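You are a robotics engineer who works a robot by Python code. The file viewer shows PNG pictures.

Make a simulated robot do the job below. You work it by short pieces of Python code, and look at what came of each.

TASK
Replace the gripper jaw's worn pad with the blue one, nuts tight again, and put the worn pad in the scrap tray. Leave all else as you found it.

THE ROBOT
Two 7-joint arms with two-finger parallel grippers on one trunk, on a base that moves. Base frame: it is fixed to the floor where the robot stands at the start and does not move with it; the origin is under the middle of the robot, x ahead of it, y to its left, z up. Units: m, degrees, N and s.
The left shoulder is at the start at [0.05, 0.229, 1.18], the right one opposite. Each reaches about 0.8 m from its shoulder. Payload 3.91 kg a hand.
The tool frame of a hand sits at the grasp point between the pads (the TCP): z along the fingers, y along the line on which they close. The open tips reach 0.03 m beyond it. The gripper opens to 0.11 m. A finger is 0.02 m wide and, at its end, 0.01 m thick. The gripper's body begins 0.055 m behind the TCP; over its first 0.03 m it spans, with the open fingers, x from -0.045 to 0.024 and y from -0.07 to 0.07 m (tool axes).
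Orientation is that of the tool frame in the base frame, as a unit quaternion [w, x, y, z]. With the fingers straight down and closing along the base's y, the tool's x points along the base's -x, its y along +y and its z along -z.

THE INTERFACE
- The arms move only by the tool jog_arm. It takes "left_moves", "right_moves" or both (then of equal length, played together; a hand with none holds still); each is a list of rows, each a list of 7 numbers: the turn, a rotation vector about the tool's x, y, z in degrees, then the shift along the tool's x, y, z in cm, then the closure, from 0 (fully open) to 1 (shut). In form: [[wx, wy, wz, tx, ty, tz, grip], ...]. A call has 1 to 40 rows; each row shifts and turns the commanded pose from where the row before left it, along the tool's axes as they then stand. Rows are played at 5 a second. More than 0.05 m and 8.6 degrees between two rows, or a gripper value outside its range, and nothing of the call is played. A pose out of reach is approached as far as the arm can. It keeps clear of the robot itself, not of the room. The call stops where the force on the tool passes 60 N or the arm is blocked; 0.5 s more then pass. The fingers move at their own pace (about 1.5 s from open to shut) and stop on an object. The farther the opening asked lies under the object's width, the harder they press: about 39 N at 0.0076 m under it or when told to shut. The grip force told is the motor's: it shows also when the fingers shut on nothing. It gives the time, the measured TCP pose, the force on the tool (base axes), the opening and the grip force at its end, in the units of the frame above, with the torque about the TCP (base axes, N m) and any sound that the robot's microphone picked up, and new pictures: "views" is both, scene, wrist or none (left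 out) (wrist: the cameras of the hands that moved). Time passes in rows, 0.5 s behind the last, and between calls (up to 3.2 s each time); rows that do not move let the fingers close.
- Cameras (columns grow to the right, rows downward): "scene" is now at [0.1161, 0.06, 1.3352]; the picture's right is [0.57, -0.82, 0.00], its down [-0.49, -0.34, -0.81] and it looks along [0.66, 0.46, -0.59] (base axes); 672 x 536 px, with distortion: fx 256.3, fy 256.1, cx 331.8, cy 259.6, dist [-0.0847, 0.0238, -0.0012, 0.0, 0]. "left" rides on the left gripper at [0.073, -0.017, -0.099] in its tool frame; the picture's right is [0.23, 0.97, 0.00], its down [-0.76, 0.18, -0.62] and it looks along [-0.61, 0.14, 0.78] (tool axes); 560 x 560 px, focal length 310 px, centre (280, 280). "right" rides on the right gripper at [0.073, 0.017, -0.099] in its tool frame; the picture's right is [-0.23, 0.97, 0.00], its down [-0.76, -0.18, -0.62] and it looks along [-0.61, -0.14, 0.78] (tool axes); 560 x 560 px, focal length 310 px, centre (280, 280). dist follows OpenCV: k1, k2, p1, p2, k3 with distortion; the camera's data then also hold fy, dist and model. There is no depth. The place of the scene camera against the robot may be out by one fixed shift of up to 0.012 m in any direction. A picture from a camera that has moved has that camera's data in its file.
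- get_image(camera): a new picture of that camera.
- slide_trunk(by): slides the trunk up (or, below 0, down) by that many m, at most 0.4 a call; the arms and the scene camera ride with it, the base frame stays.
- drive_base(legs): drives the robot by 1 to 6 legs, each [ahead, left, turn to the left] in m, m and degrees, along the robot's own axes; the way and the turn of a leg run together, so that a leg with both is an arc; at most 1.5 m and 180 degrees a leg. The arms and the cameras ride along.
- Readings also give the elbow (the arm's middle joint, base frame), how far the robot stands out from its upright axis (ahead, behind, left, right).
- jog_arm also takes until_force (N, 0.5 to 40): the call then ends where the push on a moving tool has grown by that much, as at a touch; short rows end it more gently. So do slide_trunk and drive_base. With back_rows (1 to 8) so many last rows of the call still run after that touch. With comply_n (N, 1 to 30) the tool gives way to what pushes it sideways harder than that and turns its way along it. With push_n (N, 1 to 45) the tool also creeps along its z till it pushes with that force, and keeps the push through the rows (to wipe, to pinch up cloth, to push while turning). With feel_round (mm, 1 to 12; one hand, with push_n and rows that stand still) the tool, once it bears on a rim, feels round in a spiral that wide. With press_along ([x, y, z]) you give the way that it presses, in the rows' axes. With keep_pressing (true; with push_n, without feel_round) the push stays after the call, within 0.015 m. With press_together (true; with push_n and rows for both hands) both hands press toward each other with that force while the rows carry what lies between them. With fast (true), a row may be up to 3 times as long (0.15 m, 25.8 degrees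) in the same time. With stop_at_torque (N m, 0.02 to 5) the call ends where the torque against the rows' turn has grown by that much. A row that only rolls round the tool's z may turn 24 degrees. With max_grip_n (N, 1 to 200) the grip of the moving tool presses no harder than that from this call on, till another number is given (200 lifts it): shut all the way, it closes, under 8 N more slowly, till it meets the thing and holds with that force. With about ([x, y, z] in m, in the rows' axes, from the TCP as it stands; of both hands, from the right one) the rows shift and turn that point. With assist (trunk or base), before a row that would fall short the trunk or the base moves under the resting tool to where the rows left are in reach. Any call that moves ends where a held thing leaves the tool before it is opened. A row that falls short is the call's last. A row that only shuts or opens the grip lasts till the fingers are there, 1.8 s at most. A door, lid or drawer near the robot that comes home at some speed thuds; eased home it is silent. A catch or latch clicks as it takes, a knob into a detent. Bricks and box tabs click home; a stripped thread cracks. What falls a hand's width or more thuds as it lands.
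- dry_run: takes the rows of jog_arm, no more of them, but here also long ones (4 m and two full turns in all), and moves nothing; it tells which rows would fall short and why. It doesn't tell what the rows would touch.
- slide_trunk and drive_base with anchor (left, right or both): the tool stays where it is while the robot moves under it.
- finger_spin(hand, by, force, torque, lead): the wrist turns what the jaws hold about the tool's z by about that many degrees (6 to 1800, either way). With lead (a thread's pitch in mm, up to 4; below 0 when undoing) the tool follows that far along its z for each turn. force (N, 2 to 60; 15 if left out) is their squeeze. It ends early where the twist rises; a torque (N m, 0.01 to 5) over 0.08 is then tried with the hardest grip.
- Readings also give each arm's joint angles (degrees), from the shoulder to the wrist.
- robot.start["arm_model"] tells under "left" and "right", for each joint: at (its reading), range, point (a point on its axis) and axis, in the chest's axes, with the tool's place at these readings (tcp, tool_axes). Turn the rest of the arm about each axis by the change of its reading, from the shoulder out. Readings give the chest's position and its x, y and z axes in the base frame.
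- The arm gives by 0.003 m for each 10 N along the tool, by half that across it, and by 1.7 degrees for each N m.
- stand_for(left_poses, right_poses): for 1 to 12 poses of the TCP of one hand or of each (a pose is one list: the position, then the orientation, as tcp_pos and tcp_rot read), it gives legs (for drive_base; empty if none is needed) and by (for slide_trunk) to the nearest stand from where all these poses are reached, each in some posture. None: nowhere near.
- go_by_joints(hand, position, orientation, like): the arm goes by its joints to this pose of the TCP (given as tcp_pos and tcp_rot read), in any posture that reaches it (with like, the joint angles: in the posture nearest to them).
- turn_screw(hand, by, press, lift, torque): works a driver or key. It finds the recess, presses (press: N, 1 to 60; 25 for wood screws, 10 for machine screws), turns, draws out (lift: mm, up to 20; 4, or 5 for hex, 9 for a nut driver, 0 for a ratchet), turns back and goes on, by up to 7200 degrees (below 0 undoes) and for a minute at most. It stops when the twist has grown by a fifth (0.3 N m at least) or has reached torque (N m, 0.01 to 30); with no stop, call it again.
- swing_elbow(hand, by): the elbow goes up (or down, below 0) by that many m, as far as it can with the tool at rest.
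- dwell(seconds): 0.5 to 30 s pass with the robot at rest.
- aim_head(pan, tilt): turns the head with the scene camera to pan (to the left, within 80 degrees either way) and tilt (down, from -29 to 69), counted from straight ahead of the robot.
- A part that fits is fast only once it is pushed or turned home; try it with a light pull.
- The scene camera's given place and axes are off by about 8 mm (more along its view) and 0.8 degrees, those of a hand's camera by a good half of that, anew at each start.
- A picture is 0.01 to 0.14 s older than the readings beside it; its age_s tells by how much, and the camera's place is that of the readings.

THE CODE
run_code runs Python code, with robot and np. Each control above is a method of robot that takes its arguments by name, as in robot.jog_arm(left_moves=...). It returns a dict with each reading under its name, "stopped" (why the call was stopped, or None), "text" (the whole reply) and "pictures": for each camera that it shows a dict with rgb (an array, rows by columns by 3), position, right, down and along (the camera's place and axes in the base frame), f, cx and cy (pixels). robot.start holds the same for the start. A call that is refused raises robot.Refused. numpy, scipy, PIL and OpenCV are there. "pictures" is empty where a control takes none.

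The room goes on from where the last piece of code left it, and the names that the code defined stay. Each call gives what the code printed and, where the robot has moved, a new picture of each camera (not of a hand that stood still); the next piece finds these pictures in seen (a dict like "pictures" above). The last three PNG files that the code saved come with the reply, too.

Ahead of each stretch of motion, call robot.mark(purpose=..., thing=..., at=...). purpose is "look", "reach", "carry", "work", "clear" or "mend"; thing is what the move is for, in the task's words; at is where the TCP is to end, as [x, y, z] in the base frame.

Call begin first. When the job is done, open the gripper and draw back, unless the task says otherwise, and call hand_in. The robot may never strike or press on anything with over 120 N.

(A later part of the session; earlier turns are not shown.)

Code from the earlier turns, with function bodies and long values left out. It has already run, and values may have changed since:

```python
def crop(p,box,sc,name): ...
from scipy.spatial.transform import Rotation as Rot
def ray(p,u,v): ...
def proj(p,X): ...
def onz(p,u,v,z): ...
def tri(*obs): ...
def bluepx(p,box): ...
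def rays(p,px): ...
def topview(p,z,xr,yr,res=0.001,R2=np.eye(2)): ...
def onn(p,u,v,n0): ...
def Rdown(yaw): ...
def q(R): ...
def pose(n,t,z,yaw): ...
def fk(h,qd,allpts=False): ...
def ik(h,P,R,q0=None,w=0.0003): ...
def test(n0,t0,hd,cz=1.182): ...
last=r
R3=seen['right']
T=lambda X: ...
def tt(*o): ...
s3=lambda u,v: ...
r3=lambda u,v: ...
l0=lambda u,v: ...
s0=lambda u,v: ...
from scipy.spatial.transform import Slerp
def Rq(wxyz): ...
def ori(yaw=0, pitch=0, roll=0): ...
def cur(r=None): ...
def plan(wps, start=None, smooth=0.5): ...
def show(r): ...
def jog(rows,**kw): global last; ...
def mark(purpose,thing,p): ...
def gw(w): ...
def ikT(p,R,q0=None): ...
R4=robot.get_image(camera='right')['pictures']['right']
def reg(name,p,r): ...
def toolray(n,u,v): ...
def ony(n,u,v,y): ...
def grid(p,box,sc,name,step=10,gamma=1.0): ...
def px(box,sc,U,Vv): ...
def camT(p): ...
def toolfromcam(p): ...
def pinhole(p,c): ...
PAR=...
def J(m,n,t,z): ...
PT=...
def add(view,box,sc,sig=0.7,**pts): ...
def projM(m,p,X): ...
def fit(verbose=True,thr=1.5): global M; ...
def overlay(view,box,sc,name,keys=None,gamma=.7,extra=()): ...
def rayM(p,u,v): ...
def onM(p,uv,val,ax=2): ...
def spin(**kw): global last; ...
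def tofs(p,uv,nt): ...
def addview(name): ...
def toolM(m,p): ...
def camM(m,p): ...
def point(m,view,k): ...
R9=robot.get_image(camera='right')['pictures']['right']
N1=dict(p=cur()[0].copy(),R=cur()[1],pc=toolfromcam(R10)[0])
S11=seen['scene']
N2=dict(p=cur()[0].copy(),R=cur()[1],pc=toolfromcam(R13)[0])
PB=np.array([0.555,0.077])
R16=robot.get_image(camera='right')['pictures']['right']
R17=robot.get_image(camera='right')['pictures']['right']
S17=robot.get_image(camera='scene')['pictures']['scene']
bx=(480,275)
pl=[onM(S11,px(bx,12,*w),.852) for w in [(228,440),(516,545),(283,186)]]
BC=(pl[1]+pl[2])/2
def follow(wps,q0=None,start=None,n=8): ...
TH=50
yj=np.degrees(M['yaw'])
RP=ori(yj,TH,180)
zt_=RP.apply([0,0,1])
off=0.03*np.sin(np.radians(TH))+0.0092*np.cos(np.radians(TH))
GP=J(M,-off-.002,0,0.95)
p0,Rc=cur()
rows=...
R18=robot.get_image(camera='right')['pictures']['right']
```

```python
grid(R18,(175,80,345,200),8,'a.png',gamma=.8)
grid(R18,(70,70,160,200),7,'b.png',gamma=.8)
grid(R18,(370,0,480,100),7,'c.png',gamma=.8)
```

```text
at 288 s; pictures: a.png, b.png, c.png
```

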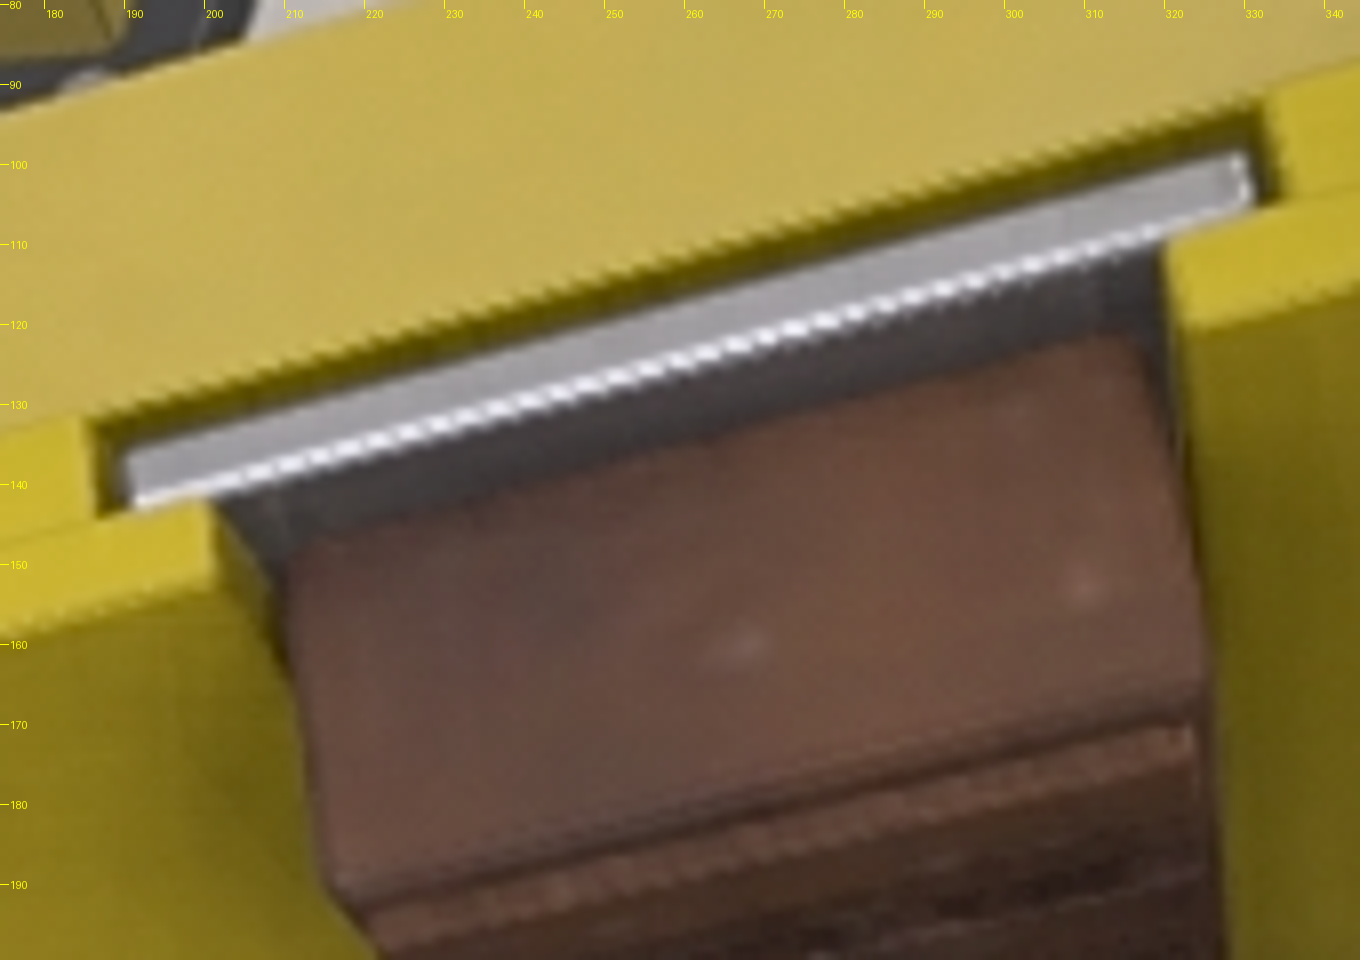

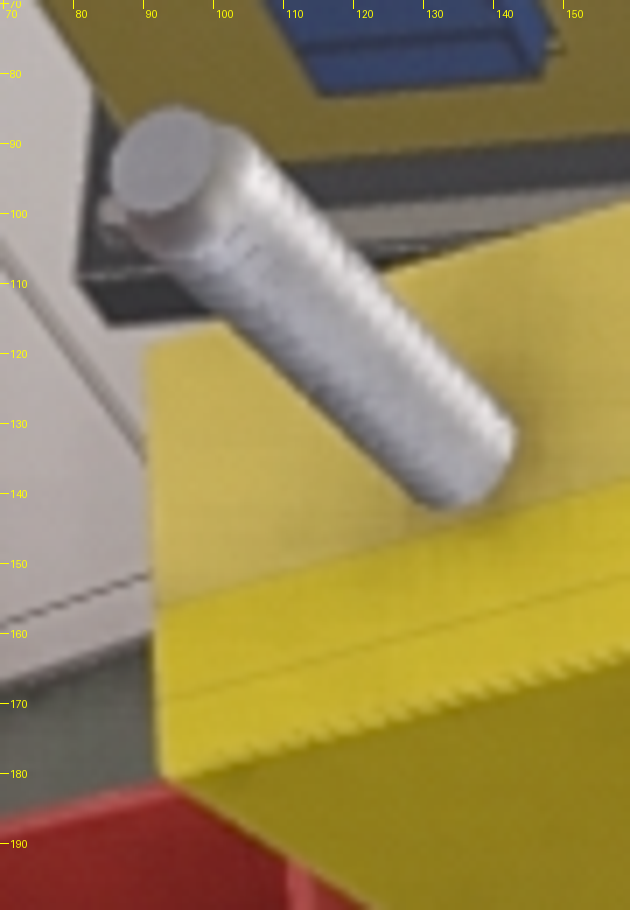

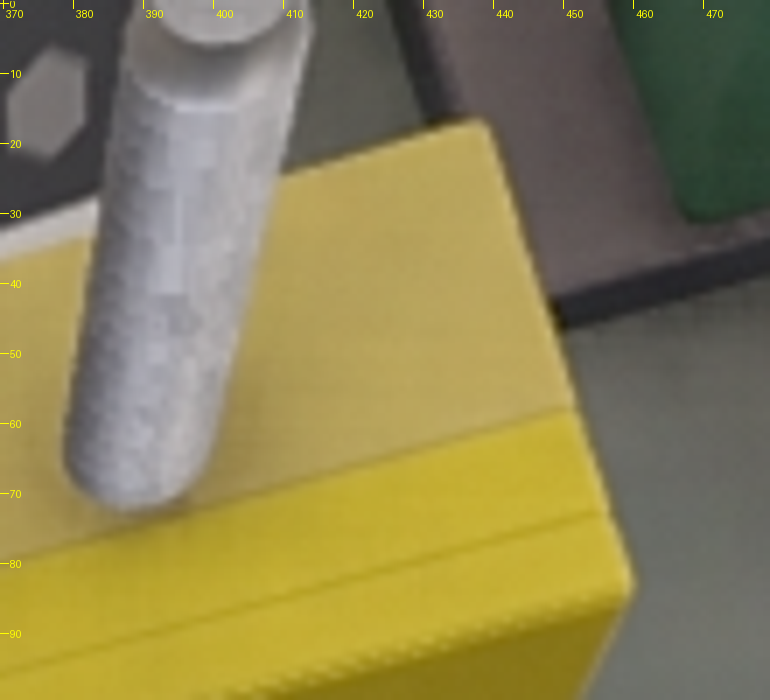

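```python
addview('R18')
PAR.update(s0=(.005,1),s1=(.011,1),sw=(.031,1),ow=(.025,1),yb=(.03,1))
PT.update(slBL=lambda m:J(m,m['s1'],m['sw'],m['zy']),slBR=lambda m:J(m,m['s1'],-m['sw'],m['zy']),slFL=lambda m:J(m,m['s0'],m['sw'],m['zy']),slFR=lambda m:J(m,m['s0'],-m['sw'],m['zy']),
 opBL=lambda m:J(m,m['s0'],m['ow'],m['zy']),opBR=lambda m:J(m,m['s0'],-m['ow'],m['zy']),opFL=lambda m:J(m,0,m['ow'],m['zy']),opFR=lambda m:J(m,0,-m['ow'],m['zy']),
 yTBL=lambda m:J(m,m['yb'],m['jw'],m['zy']),yTBR=lambda m:J(m,m['yb'],-m['jw'],m['zy']))
add('R18',(175,80),8,.5,slBL=(88,422),slBR=(1262,97),slFL=(96,517),slFR=(1285,204),opBL=(212,497),opBR=(1167,240),opFL=(215,588),opFR=(1186,335))
add('R18',(70,70),7,.6,yTL=(160,778),yTBL=(144,345),studL=(163,160))
add('R18',(370,0),7,.6,yTR=(637,593),yTBR=(485,117))
add('R18',(90,20),3,lBL=(443,748),lFL=(449,797),fLa=(360,635),fRa=(806,533))
add('R18',(90,20),3,1.5,padL=(378,516),padR=(707,439),padL0=(527,690),padR0=(718,648))
fit()
def inJ(X): 
    c,s=np.cos(M['yaw']),np.sin(M['yaw']); d=np.array(X)-[M['n0'],M['t0'],0]; return np.array([c*d[0]+s*d[1],-s*d[0]+c*d[1],d[2]])
b=(175,80)
for z in (M['zy'],M['zy']-.001,M['zy']-.002): print([inJ(onM(R18,px(b,8,*w),z)) for w in [(124,456),(1246,150),(133,510),(1255,205)]])
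print([inJ(onM(R18,px(b,8,*w),M['pz'])) for w in [(290,555),(1135,335),(330,885),(1207,690)]])
tp,tR=toolM(M,R18); print(tp,tR.apply([0,0,1]),tR.apply([0,1,0]))
```

```text
hx=-0.0030(0.2) hy=-0.0019(0.4) hz=0.0079(0.5) ha=-0.0081(1.4) hb=-0.0008(1.4) hc=0.0097(1.5) sx=0.0030(5.3) sy=-0.0088(5.7) sz=0.0144(4.2) sa=0.0077(9.5) sb=0.0089(8.7) sc=0.0050(5.3) hcx=-0.0000(500.0) n0=0.7032(0.3) t0=0.0773(0.3) yaw=0.0025(2.0) zb=0.8612(1.0) bw=0.0883(0.4) bf=-0.0335(0.3) bb=0.0828(0.5) si=0.0130(0.2) sh=0.0045(0.6) lw=0.0498(0.2) lf=-0.0322(0.3) lb=-0.0190(0.2) jw=0.0741(0.3) zbar=0.9881(0.7) barf=0.0008(0.2) barb=0.0300(0.3) nn=0.0156(0.2) nt=0.0526(0.2) zn=1.0066(0.7) pw=0.0226(0.3) pf=-0.0149(0.4) pz=0.9718(1.0) pz0=0.8823(2.7) fa=0.0092(0.1) fz=0.0296(0.5) R3x=0.0002(0.6) R3y=-0.0002(0.6) R3z=0.0004(0.6) R3a=-0.0020(1.9) R3b=-0.0016(1.9) R3c=0.0003(1.7) R4x=-0.0002(0.4) R4y=0.0006(0.4) R4z=-0.0002(0.5) R4a=0.0011(1.6) R4b=0.0003(1.5) R4c=-0.0003(1.7) R5x=-0.0002(0.3) R5y=-0.0004(0.4) R5z=0.0003(0.5) R5a=0.0007(1.6) R5b=-0.0006(1.6) R5c=0.0000(1.8) R8x=0.0003(0.3) R8y=-0.0007(0.4) R8z=0.0002(0.4) R8a=-0.0001(1.5) R8b=0.0000(1.5) R8c=0.0007(1.5) zy=0.9777(0.7) zn8=1.0113(0.9) R12x=0.0002(0.3) R12y=-0.0009(0.5) R12z=-0.0008(0.4) R12a=-0.0006(1.6) R12b=-0.0014(1.6) R12c=-0.0014(1.5) R11x=-0.0000(0.3) R11y=0.0011(0.5) R11z=-0.0002(0.5) R11a=0.0004(1.8) R11b=-0.0006(1.7) R11c=-0.0001(1.9) zs=1.0019(0.7) R14x=0.0003(0.3) R14y=0.0005(0.3) R14z=0.0001(0.4) R14a=-0.0004(1.7) R14b=0.0004(1.8) R14c=0.0003(1.5) R18x=-0.0006(0.5) R18y=0.0002(0.4) R18z=0.0001(0.4) R18a=-0.0013(1.6) R18b=-0.0000(1.8) R18c=0.0004(1.5) s0=0.0051(0.2) s1=0.0111(0.2) sw=0.0303(0.2) ow=0.0245(0.1) yb=0.0305(0.3)
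R5 fLb [1.  2.2]
R8 padR [ 0.5 -2.2]
R8 padL [-0.9  2.8]
R12 yTR [ 0.5 -2.1]
R12 fRa [-2.3 -0.6]
R11 padR [-1.2 -2.1]
[array([0.0085, 0.0286, 0.9777]), array([ 0.0086, -0.0291,  0.9777]), array([0.0053, 0.0285, 0.9777]), array([ 0.0056, -0.0289,  0.9777])]
[array([0.0093, 0.029 , 0.9767]), array([ 0.0094, -0.0292,  0.9767]), array([0.0061, 0.0289, 0.9767]), array([ 0.0064, -0.0291,  0.9767])]
[array([0.0101, 0.0294, 0.9757]), array([ 0.0102, -0.0293,  0.9757]), array([0.0069, 0.0293, 0.9757]), array([ 0.0072, -0.0292,  0.9757])]
[array([0.0049, 0.0225, 0.9718]), array([ 0.0048, -0.0227,  0.9718]), array([-0.0142,  0.0225,  0.9718]), array([-0.015 , -0.0226,  0.9718])]
[0.6487 0.0759 0.9715] [ 0.764   0.004  -0.6452] [ 0.0046 -1.     -0.0007]
at 288 s; pictures: none, as the robot has not moved
```

```python
yj=np.degrees(M['yaw']); RP=ori(yj,TH,180); GP=J(M,-off-.002,0,0.95)
rows=plan([(GP,RP,gw(.058),.05)],start=(tp,tR),smooth=.3)
r=jog(rows+[[0,0,0,0,0,0,1],[0,0,0,0,0,0,1],[0,0,0,0,0,0,1]])
R19=robot.get_image(camera='right')['pictures']['right']; reg('R19',R19,last); print(toolfromcam(R19)[0])
overlay('R19',(90,20,470,330),3,'a.png',keys=['slBL','slBR','slFL','slFR','opFL','opFR','yTL','yTR','studL','studR','padL','padR','fLa','fRa','lBL','lFL'])
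```

```text
t 290.1 stop None | p [0.6734 0.0779 0.9499] z [ 0.7653  0.0045 -0.6437] y [ 0.0055 -1.     -0.0005] | F [-1.1  0.2  0.9] M [-0.01 -0.02 -0.02] w 0.0465 gf 38.6 q [65.3, 45.1, -81.4, 113.4, -159.4, 92.4, 94.0]
    ["right joints allow a turn about the tool's z of: [80.0, -300.0]"]
[0.6733 0.0769 0.9492]
at 290 s; pictures: scene, right, a.png
```

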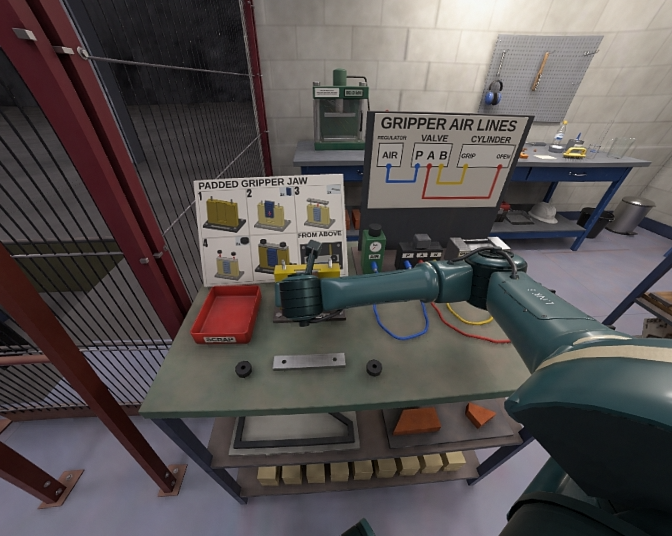

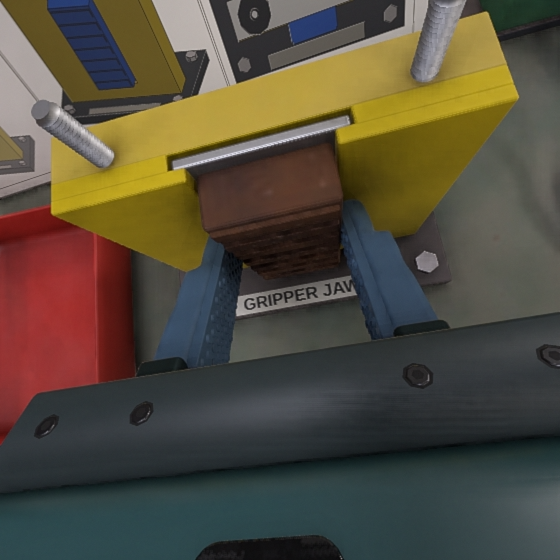

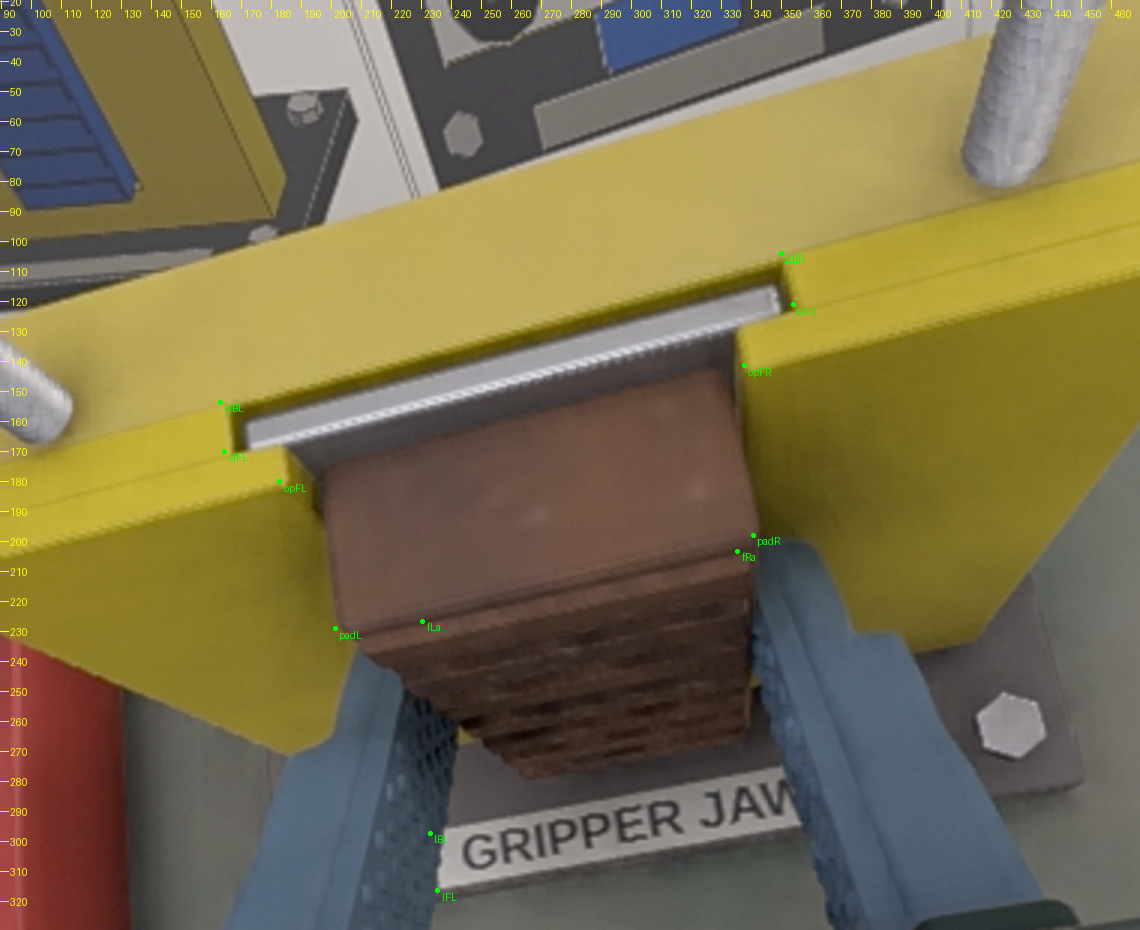

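```python
OLD=dict(p=cur()[0].copy(),R=cur()[1],pc=toolfromcam(R19)[0])
mark("work","worn pad",GP+[0,0,.112])
up=RP.inv().apply([0,0,1])
r=jog([[0,0,0,*(up*.5),1]]+[[0,0,0,*(up*1.07),1]]*10,until_force=12)
R20=robot.get_image(camera='right')['pictures']['right']; reg('R20',R20,last); print(toolfromcam(R20)[0])
S20=robot.get_image(camera='scene')['pictures']['scene']; reg('S20',S20,last)
overlay('R20',(90,20,470,330),3,'a.png',keys=['slBL','slBR','slFL','slFR','opFL','opFR','yTL','yTR','studL','studR','fLa','fRa','lBL','lFL'])
grid(S20,(260,200,360,330),8,'b.png',gamma=.7)
```

```text
t 295.1 stop None | p [0.6718 0.0805 1.0597] z [ 0.7652  0.0053 -0.6438] y [ 0.0072 -1.      0.0003] | F [ 0.7 -0.3 -2.5] M [ 0.01  0.05 -0.01] w 0.0465 gf 38.6 q [80.3, 45.6, -77.9, 117.3, -144.2, 101.0, 89.1]
    ["right joints allow a turn about the tool's z of: [100.0, -290.0]"]
[0.6702 0.0793 1.0598]
at 295 s; pictures: scene, right, a.png, b.png
```

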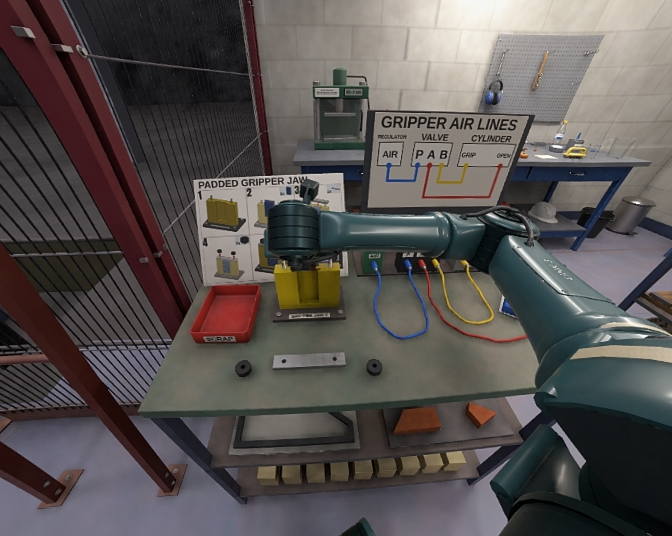

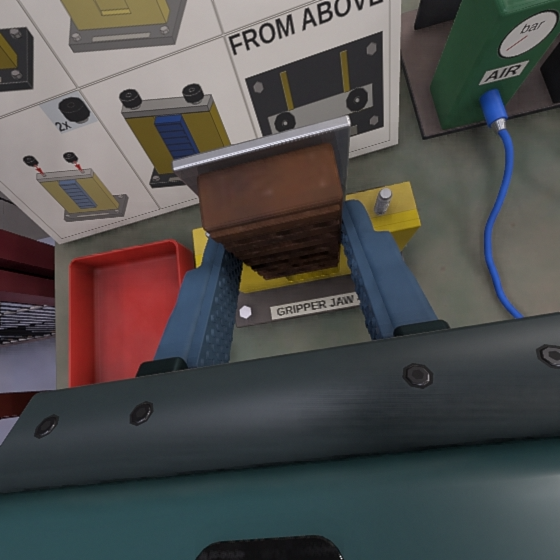

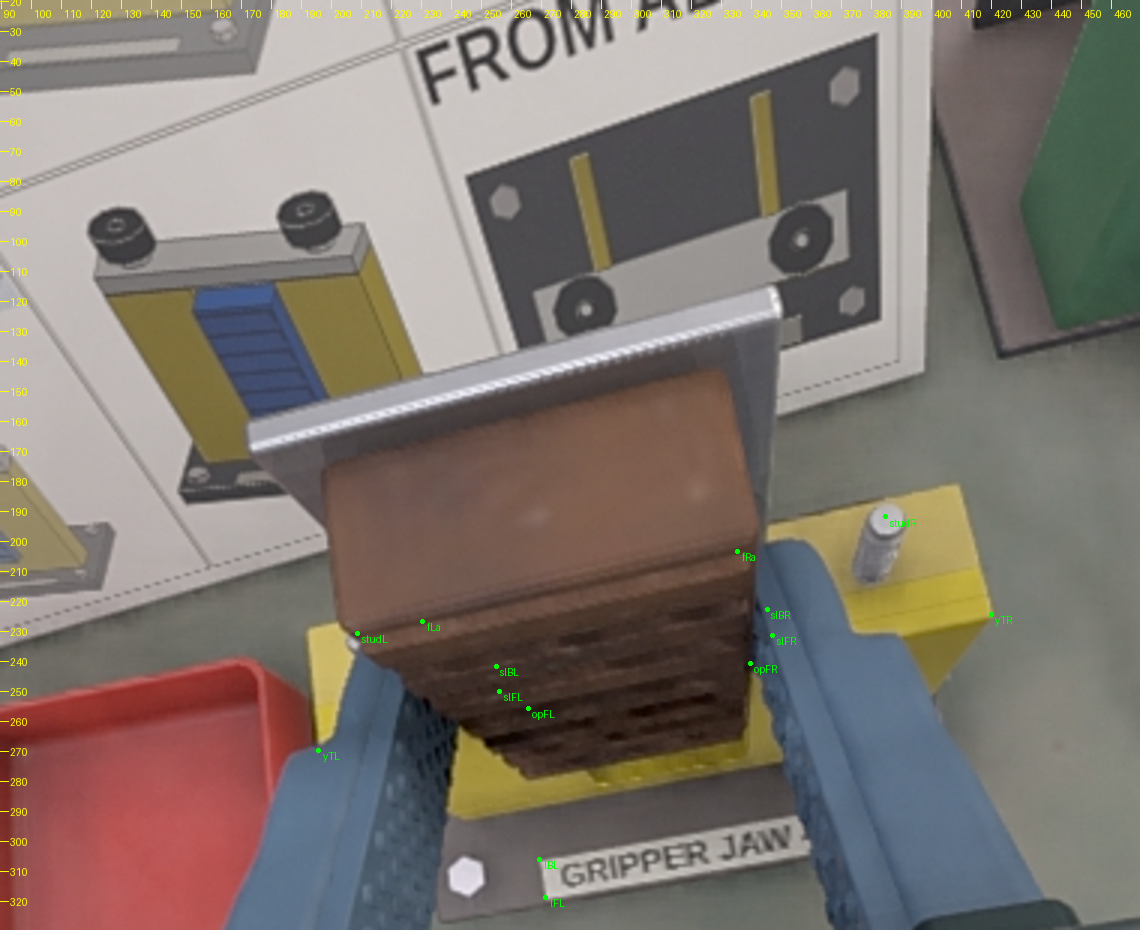

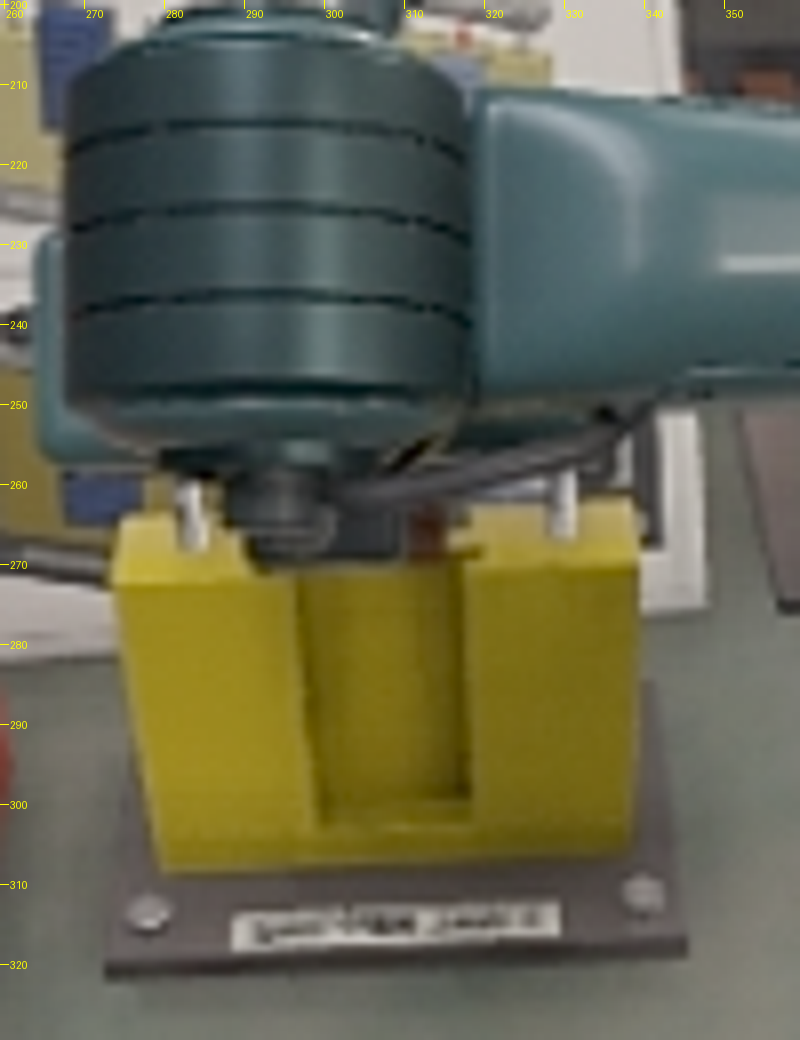

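```python
OLDUP=dict(p=cur()[0].copy(),R=cur()[1],pc=toolfromcam(R20)[0])
PTR=np.array([0.671,0.277])
mark("carry","worn pad",(*PTR,0.892))
rows=plan([((.635,.085,1.07),ori(0,50,172),1,.1),((.60,.19,1.04),ori(2,45,90),1,.15,42),((.655,.272,.955),ori(3,40,0),1,.15,42),((*PTR,.92),ori(3,40,0),1,.1),((*PTR,.90),ori(3,40,0),1,.06)])
print(len(rows),robot.dry_run(right_moves=rows)['text'])
r=jog(rows)
R21=robot.get_image(camera='right')['pictures']['right']; reg('R21',R21,last); print(toolfromcam(R21)[0])
```

```text
29 every row is in reach
t 301.2 stop None | p [0.674  0.2743 0.8997] z [ 0.6451  0.0283 -0.7636] y [-0.0445  0.999  -0.0006] | F [-0.  -0.1 -3.2] M [-0.01  0.04  0.05] w 0.0465 gf 38.5 q [90.5, 4.3, -118.9, 68.8, -122.2, 68.0, -74.6]
    ["right joints allow a turn about the tool's z of: [270.0, -100.0]"]
[0.674  0.2745 0.8995]
at 301 s; pictures: scene, right
```

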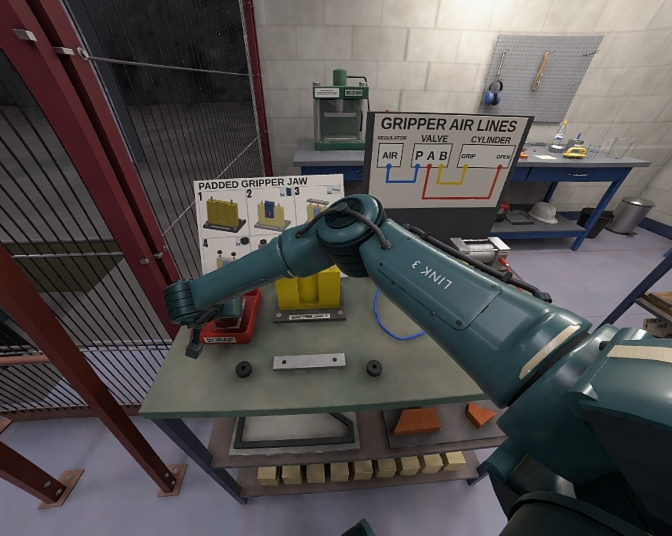

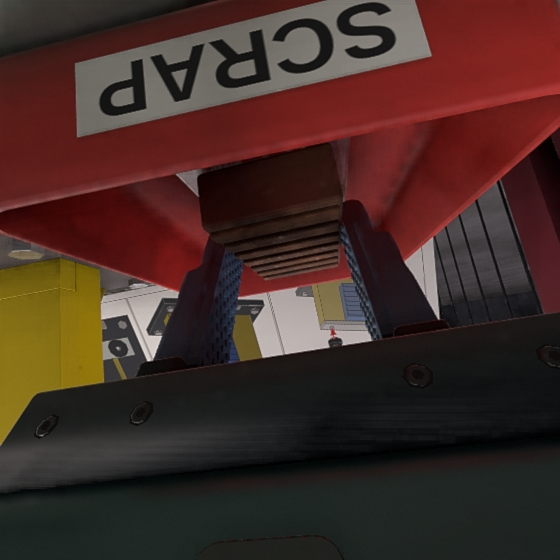

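```python
dn=cur()[1].inv().apply([0,0,-1])
r=jog([[0,0,0,*(dn*.12),1]]*11,until_force=4)
R22=robot.get_image(camera='right')['pictures']['right']; reg('R22',R22,last); print(toolfromcam(R22)[0])
bx=(480,275)
pl=[onM(S11,px(bx,12,*w),.852) for w in [(228,440),(516,545),(283,186)]]; print(pl)
# check the scene camera against the parts I placed
S=seen['scene']; print(onM(S20,(243.5,367),.8667),N1['p'],onM(S20,(374.3,366),.8667),N2['p'])
grid(S20,(225,345,395,385),8,'a.png')
grid(R4,(30,300,150,400),8,'b.png')
```

```text
t 303.4 stop stopped in row 8 (right hand): the force on the tool changed by as much as was asked; the commanded pose now lies on the row's line, as far along as the tool got | p [0.6729 0.2747 0.8929] z [ 0.6445  0.0256 -0.7642] y [-0.0416  0.9991 -0.0015] | F [-0.3 -0.5  0.3] M [ 0.03 -0.    0.01] w 0.0465 gf 38.6 q [89.8, 3.9, -119.2, 68.3, -122.7, 67.6, -74.1]
    ["right joints allow a turn about the tool's z of: [270.0, -100.0]", "stopped in row 8 (right hand): the force on the tool changed by as much as was asked; the commanded pose now lies on the row's line, as far along as the tool got"]
[0.6728 0.275  0.8924]
[array([ 0.6664, -0.4108,  0.852 ]), array([ 0.6326, -0.4565,  0.852 ]), array([ 0.7439, -0.4726,  0.852 ])]
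[0.5398 0.2071 0.8667] [0.5375 0.2094 0.8834] [ 0.5293 -0.0548  0.8667] [ 0.5294 -0.0542  0.8805]
at 303 s; pictures: scene, right, a.png, b.png
```

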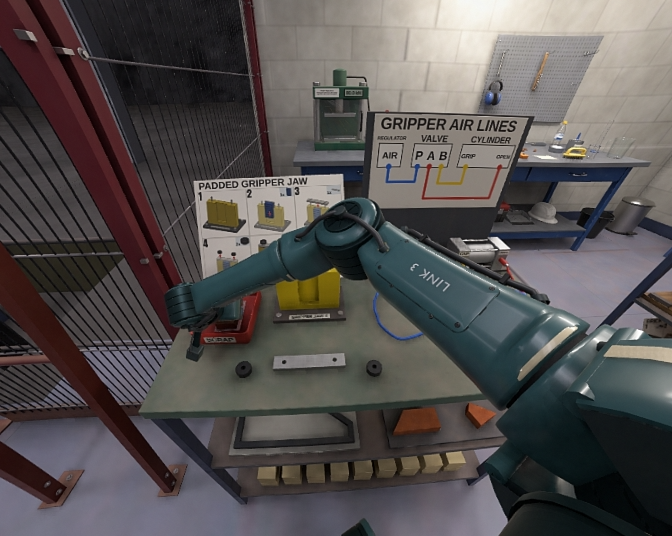

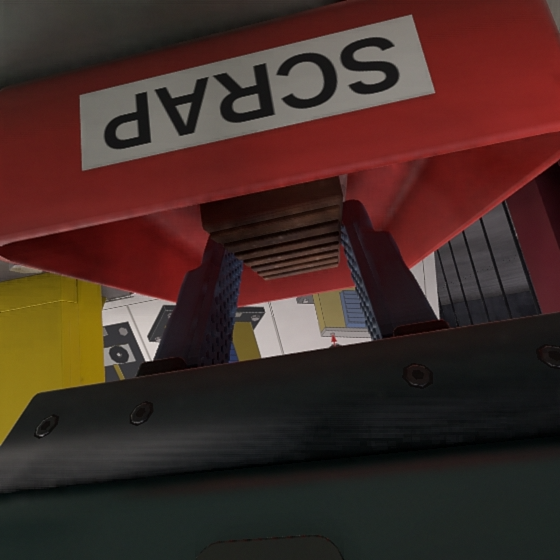

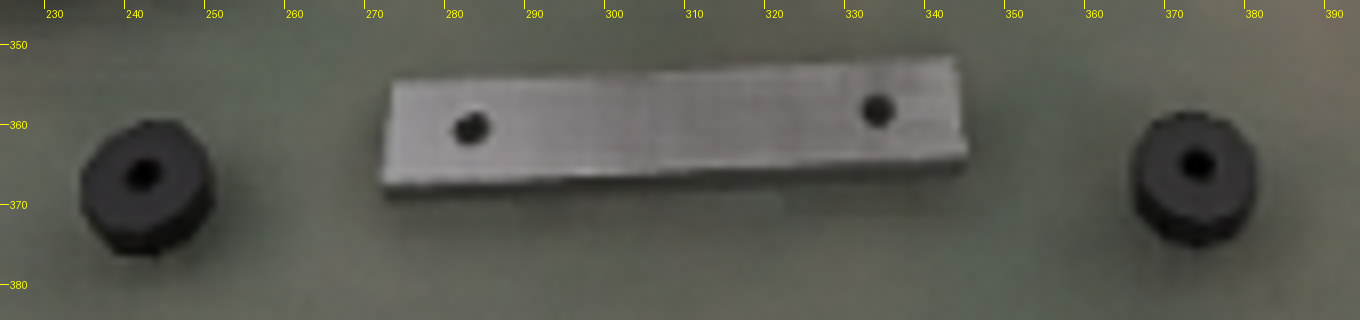

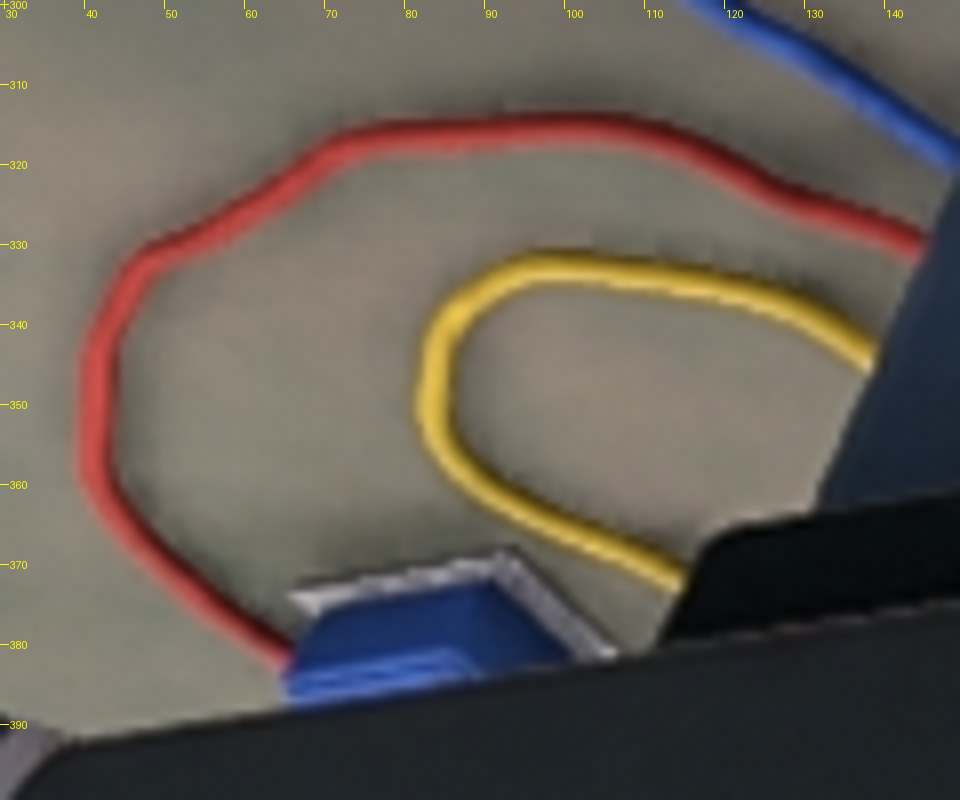

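```python
p0,Rc=cur()
psi=-37.6; d=np.array([np.cos(np.radians(psi)),np.sin(np.radians(psi)),0]); BC=(pl[1]+pl[2])/2
RB=ori(psi,40,0); GB=np.r_[(BC-.023*d)[:2],0.889]; pre=GB-.045*RB.apply([0,0,1])+[0,0,.03]; print(GB,pre)
mark("clear","worn pad",p0+[-.03,0,.07])
r=jog([[0,0,0,0,0,0,gw(.062)]])
mark("reach","blue pad",pre)
rows=plan([(p0+[-.025,0,.07],Rc,gw(.062),.12),((.635,.08,1.03),ori(-5,38,0),gw(.07),.2),((.645,-.2,1.02),ori(-22,38,0),gw(.07),.21),(pre,RB,gw(.07),.18)])
print(len(rows),robot.dry_run(right_moves=rows)['text'])
r=jog(rows)
R23=robot.get_image(camera='right')['pictures']['right']; reg('R23',R23,last); print(toolfromcam(R23)[0])
grid(R23,(170,60,390,260),5,'a.png',gamma=.8)
```

```text
[ 0.67   -0.4505  0.889 ] [ 0.6471 -0.4329  0.9535]
t 304.0 stop None | p [0.6729 0.2747 0.8929] z [ 0.6445  0.0256 -0.7642] y [-0.0416  0.9991 -0.0015] | F [-0.1 -1.  -0.2] M [0.02 0.01 0.  ] w 0.0623 gf 0.0 q [89.8, 3.9, -119.2, 68.3, -122.7, 67.6, -74.1]
    ["right joints allow a turn about the tool's z of: [270.0, -100.0]"]
25 every row is in reach
t 309.5 stop None | p [ 0.6489 -0.4315  0.9551] z [ 0.5142 -0.3854 -0.7662] y [0.6029 0.7978 0.0033] | F [-0.7 -0.9 -1.2] M [-0.   -0.01  0.01] w 0.0699 gf 0.0 q [117.3, 121.8, -119.1, 110.0, -139.8, 68.9, -116.9]
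    ["right joints allow a turn about the tool's z of: [320.0, -70.0]"]
[ 0.6486 -0.4322  0.9549]
at 309 s; pictures: scene, right, a.png
```

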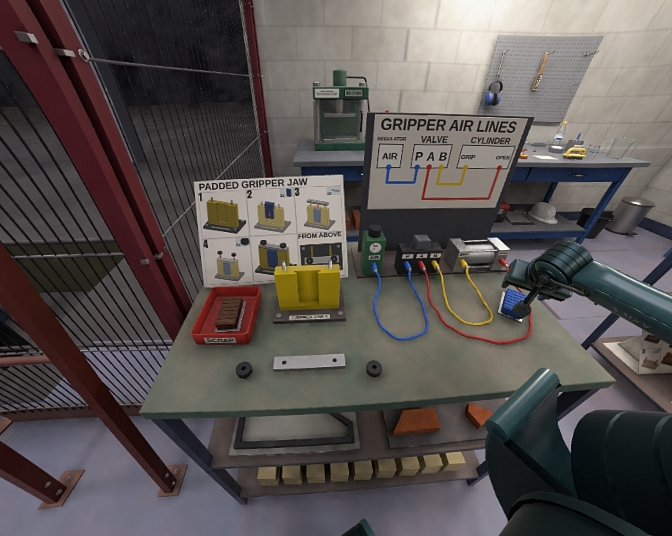

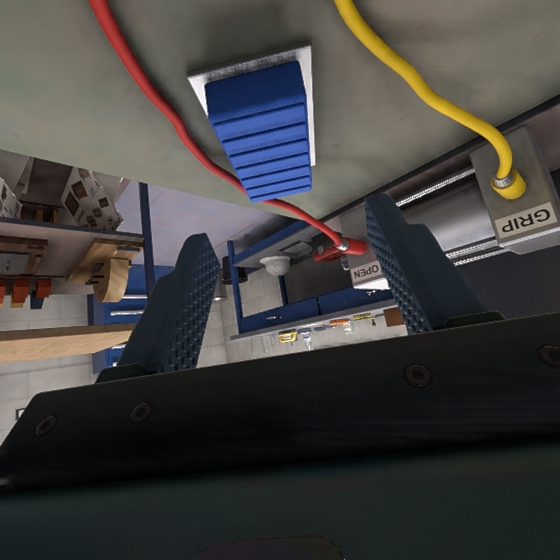

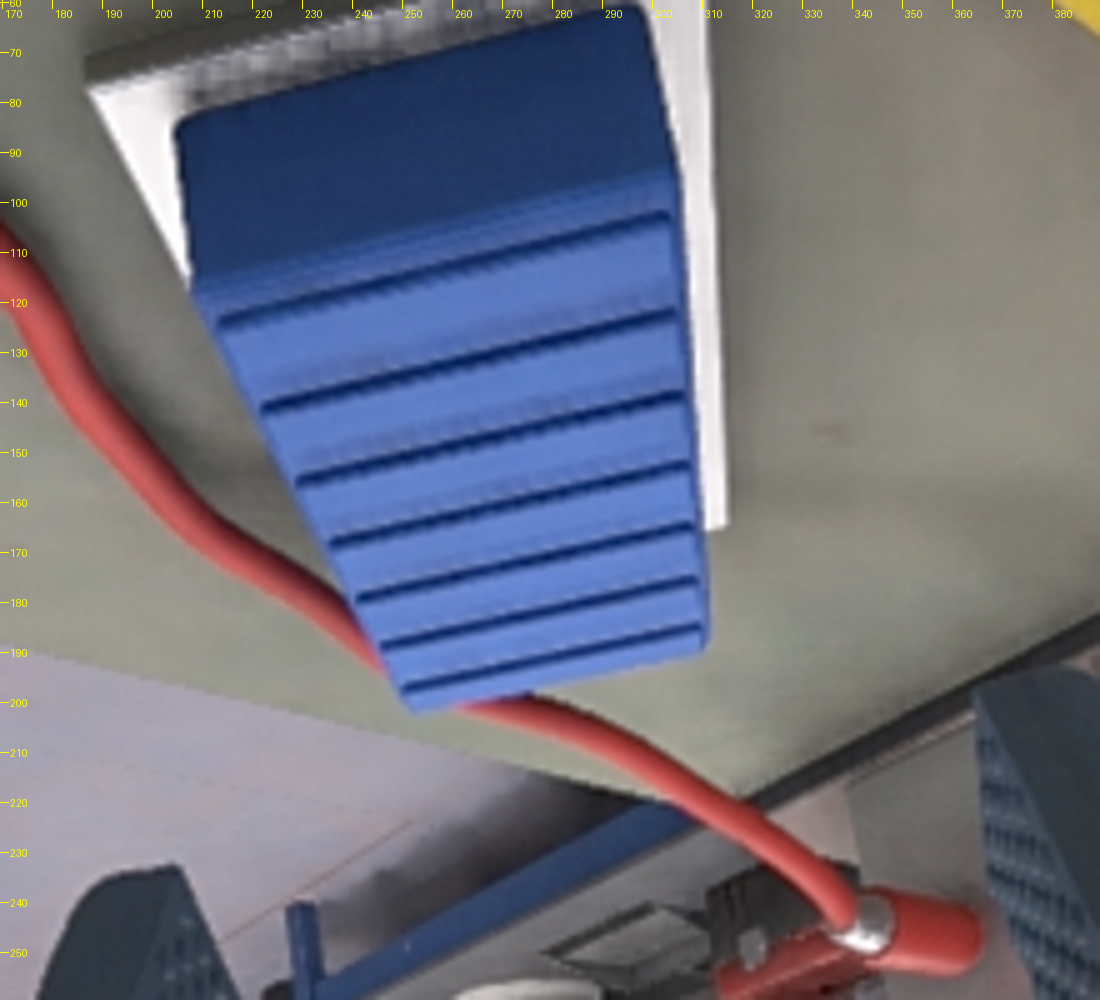

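```python
S23=seen['scene']; reg('S23',S23,last)
grid(R23,(175,35,335,215),6,'a.png',gamma=.7)
grid(R20,(160,105,365,290),6,'b.png',gamma=.7)
grid(S23,(480,275,550,335),12,'c.png',gamma=.8)
```

```text
at 309 s; pictures: a.png, b.png, c.png
```

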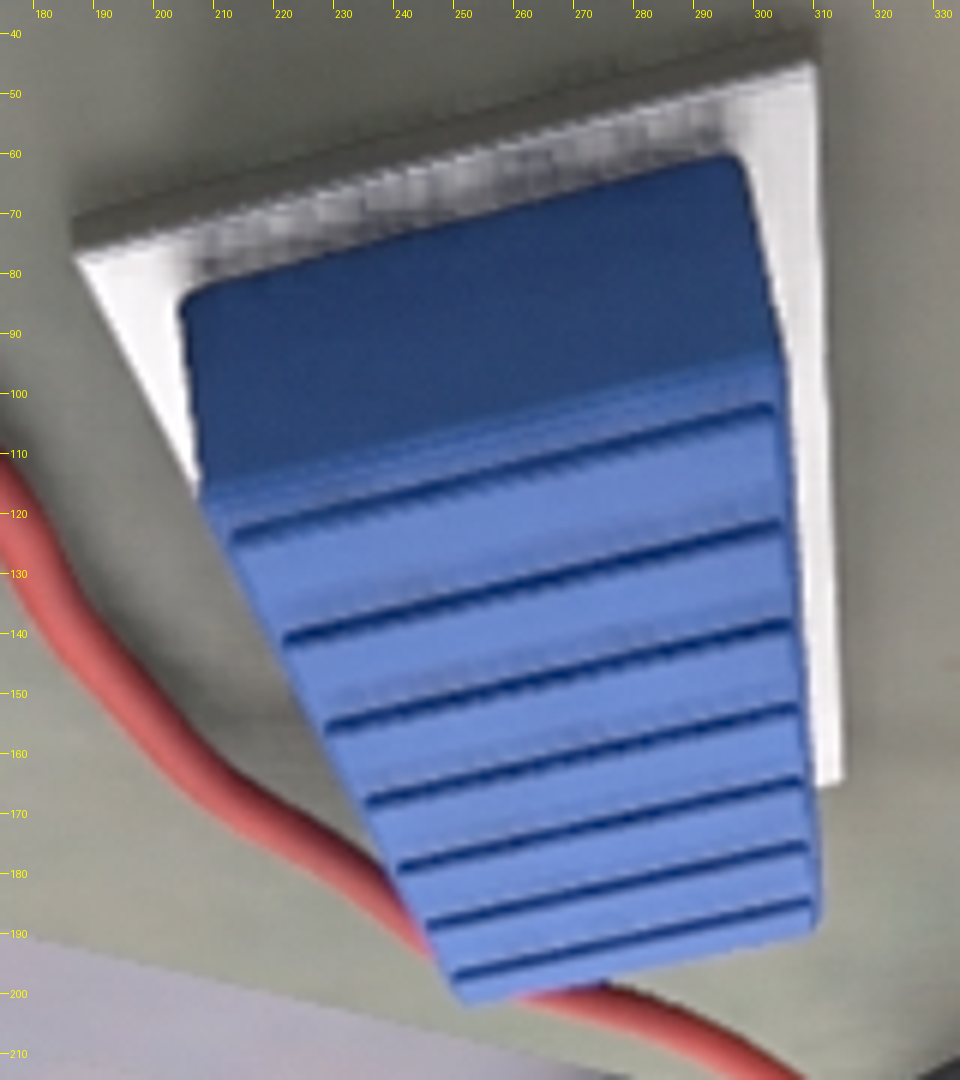

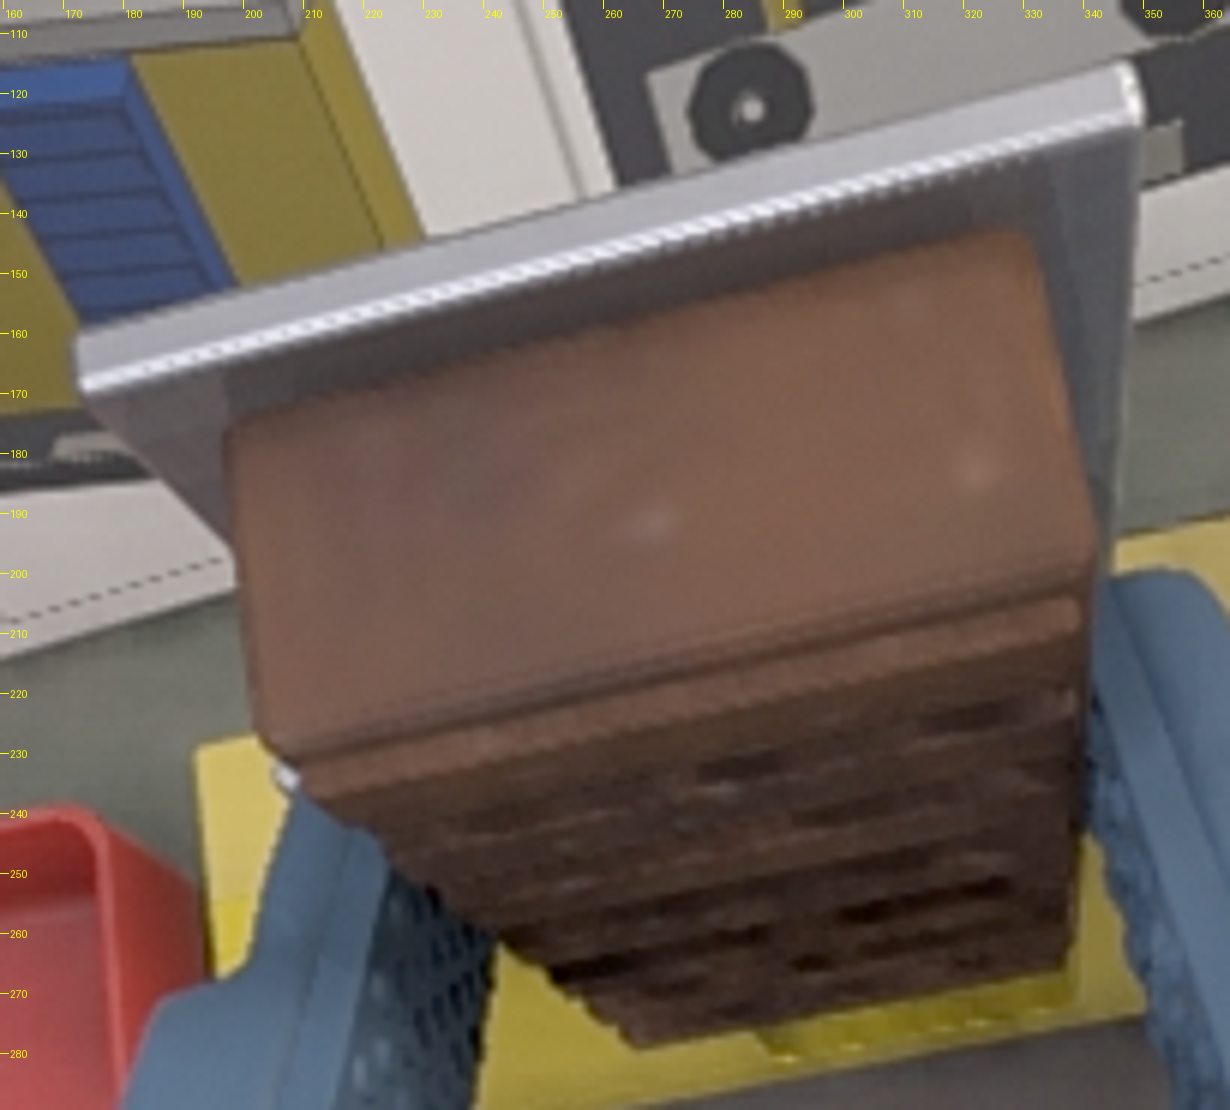

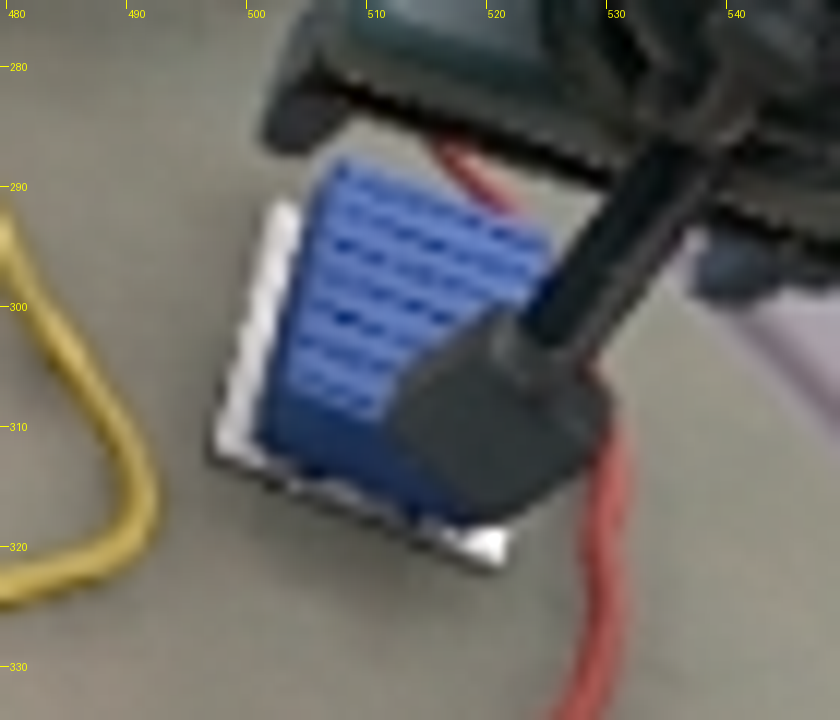

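```python
b=(175,35)
for z in (.850,.852,.854):
    c=[onM(R23,px(b,6,*w),z) for w in [(75,258),(817,62),(844,778),(199,497)]]
    print(z,c[:3],'w',np.linalg.norm(c[0]-c[1]).round(4),'l',np.linalg.norm(c[2]-c[1]).round(4),'psi',np.degrees(np.arctan2(*(c[2]-c[1])[[1,0]])).round(2),np.degrees(np.arctan2(*(c[3]-c[0])[[1,0]])).round(2),(np.degrees(np.arctan2(*(c[1]-c[0])[[1,0]]))-90).round(2))
# old pad in the tool frame from R19 (in the slot): add view
addview('R19')
grid(R19,(30,0,540,330),2,'a.png',gamma=.8)
grid(R19,(160,95,365,200),6,'b.png',gamma=.8)
```

```text
0.85 [array([ 0.6334, -0.462 ,  0.85  ]), array([ 0.671 , -0.4158,  0.85  ]), array([ 0.7476, -0.4793,  0.85  ])] w 0.0596 l 0.0995 psi -39.68 -39.57 -39.18
0.852 [array([ 0.6323, -0.4603,  0.852 ]), array([ 0.6694, -0.4148,  0.852 ]), array([ 0.7448, -0.4774,  0.852 ])] w 0.0587 l 0.0979 psi -39.68 -39.57 -39.18
0.854 [array([ 0.6313, -0.4587,  0.854 ]), array([ 0.6678, -0.4139,  0.854 ]), array([ 0.742 , -0.4754,  0.854 ])] w 0.0578 l 0.0964 psi -39.68 -39.57 -39.18
at 309 s; pictures: a.png, b.png
```

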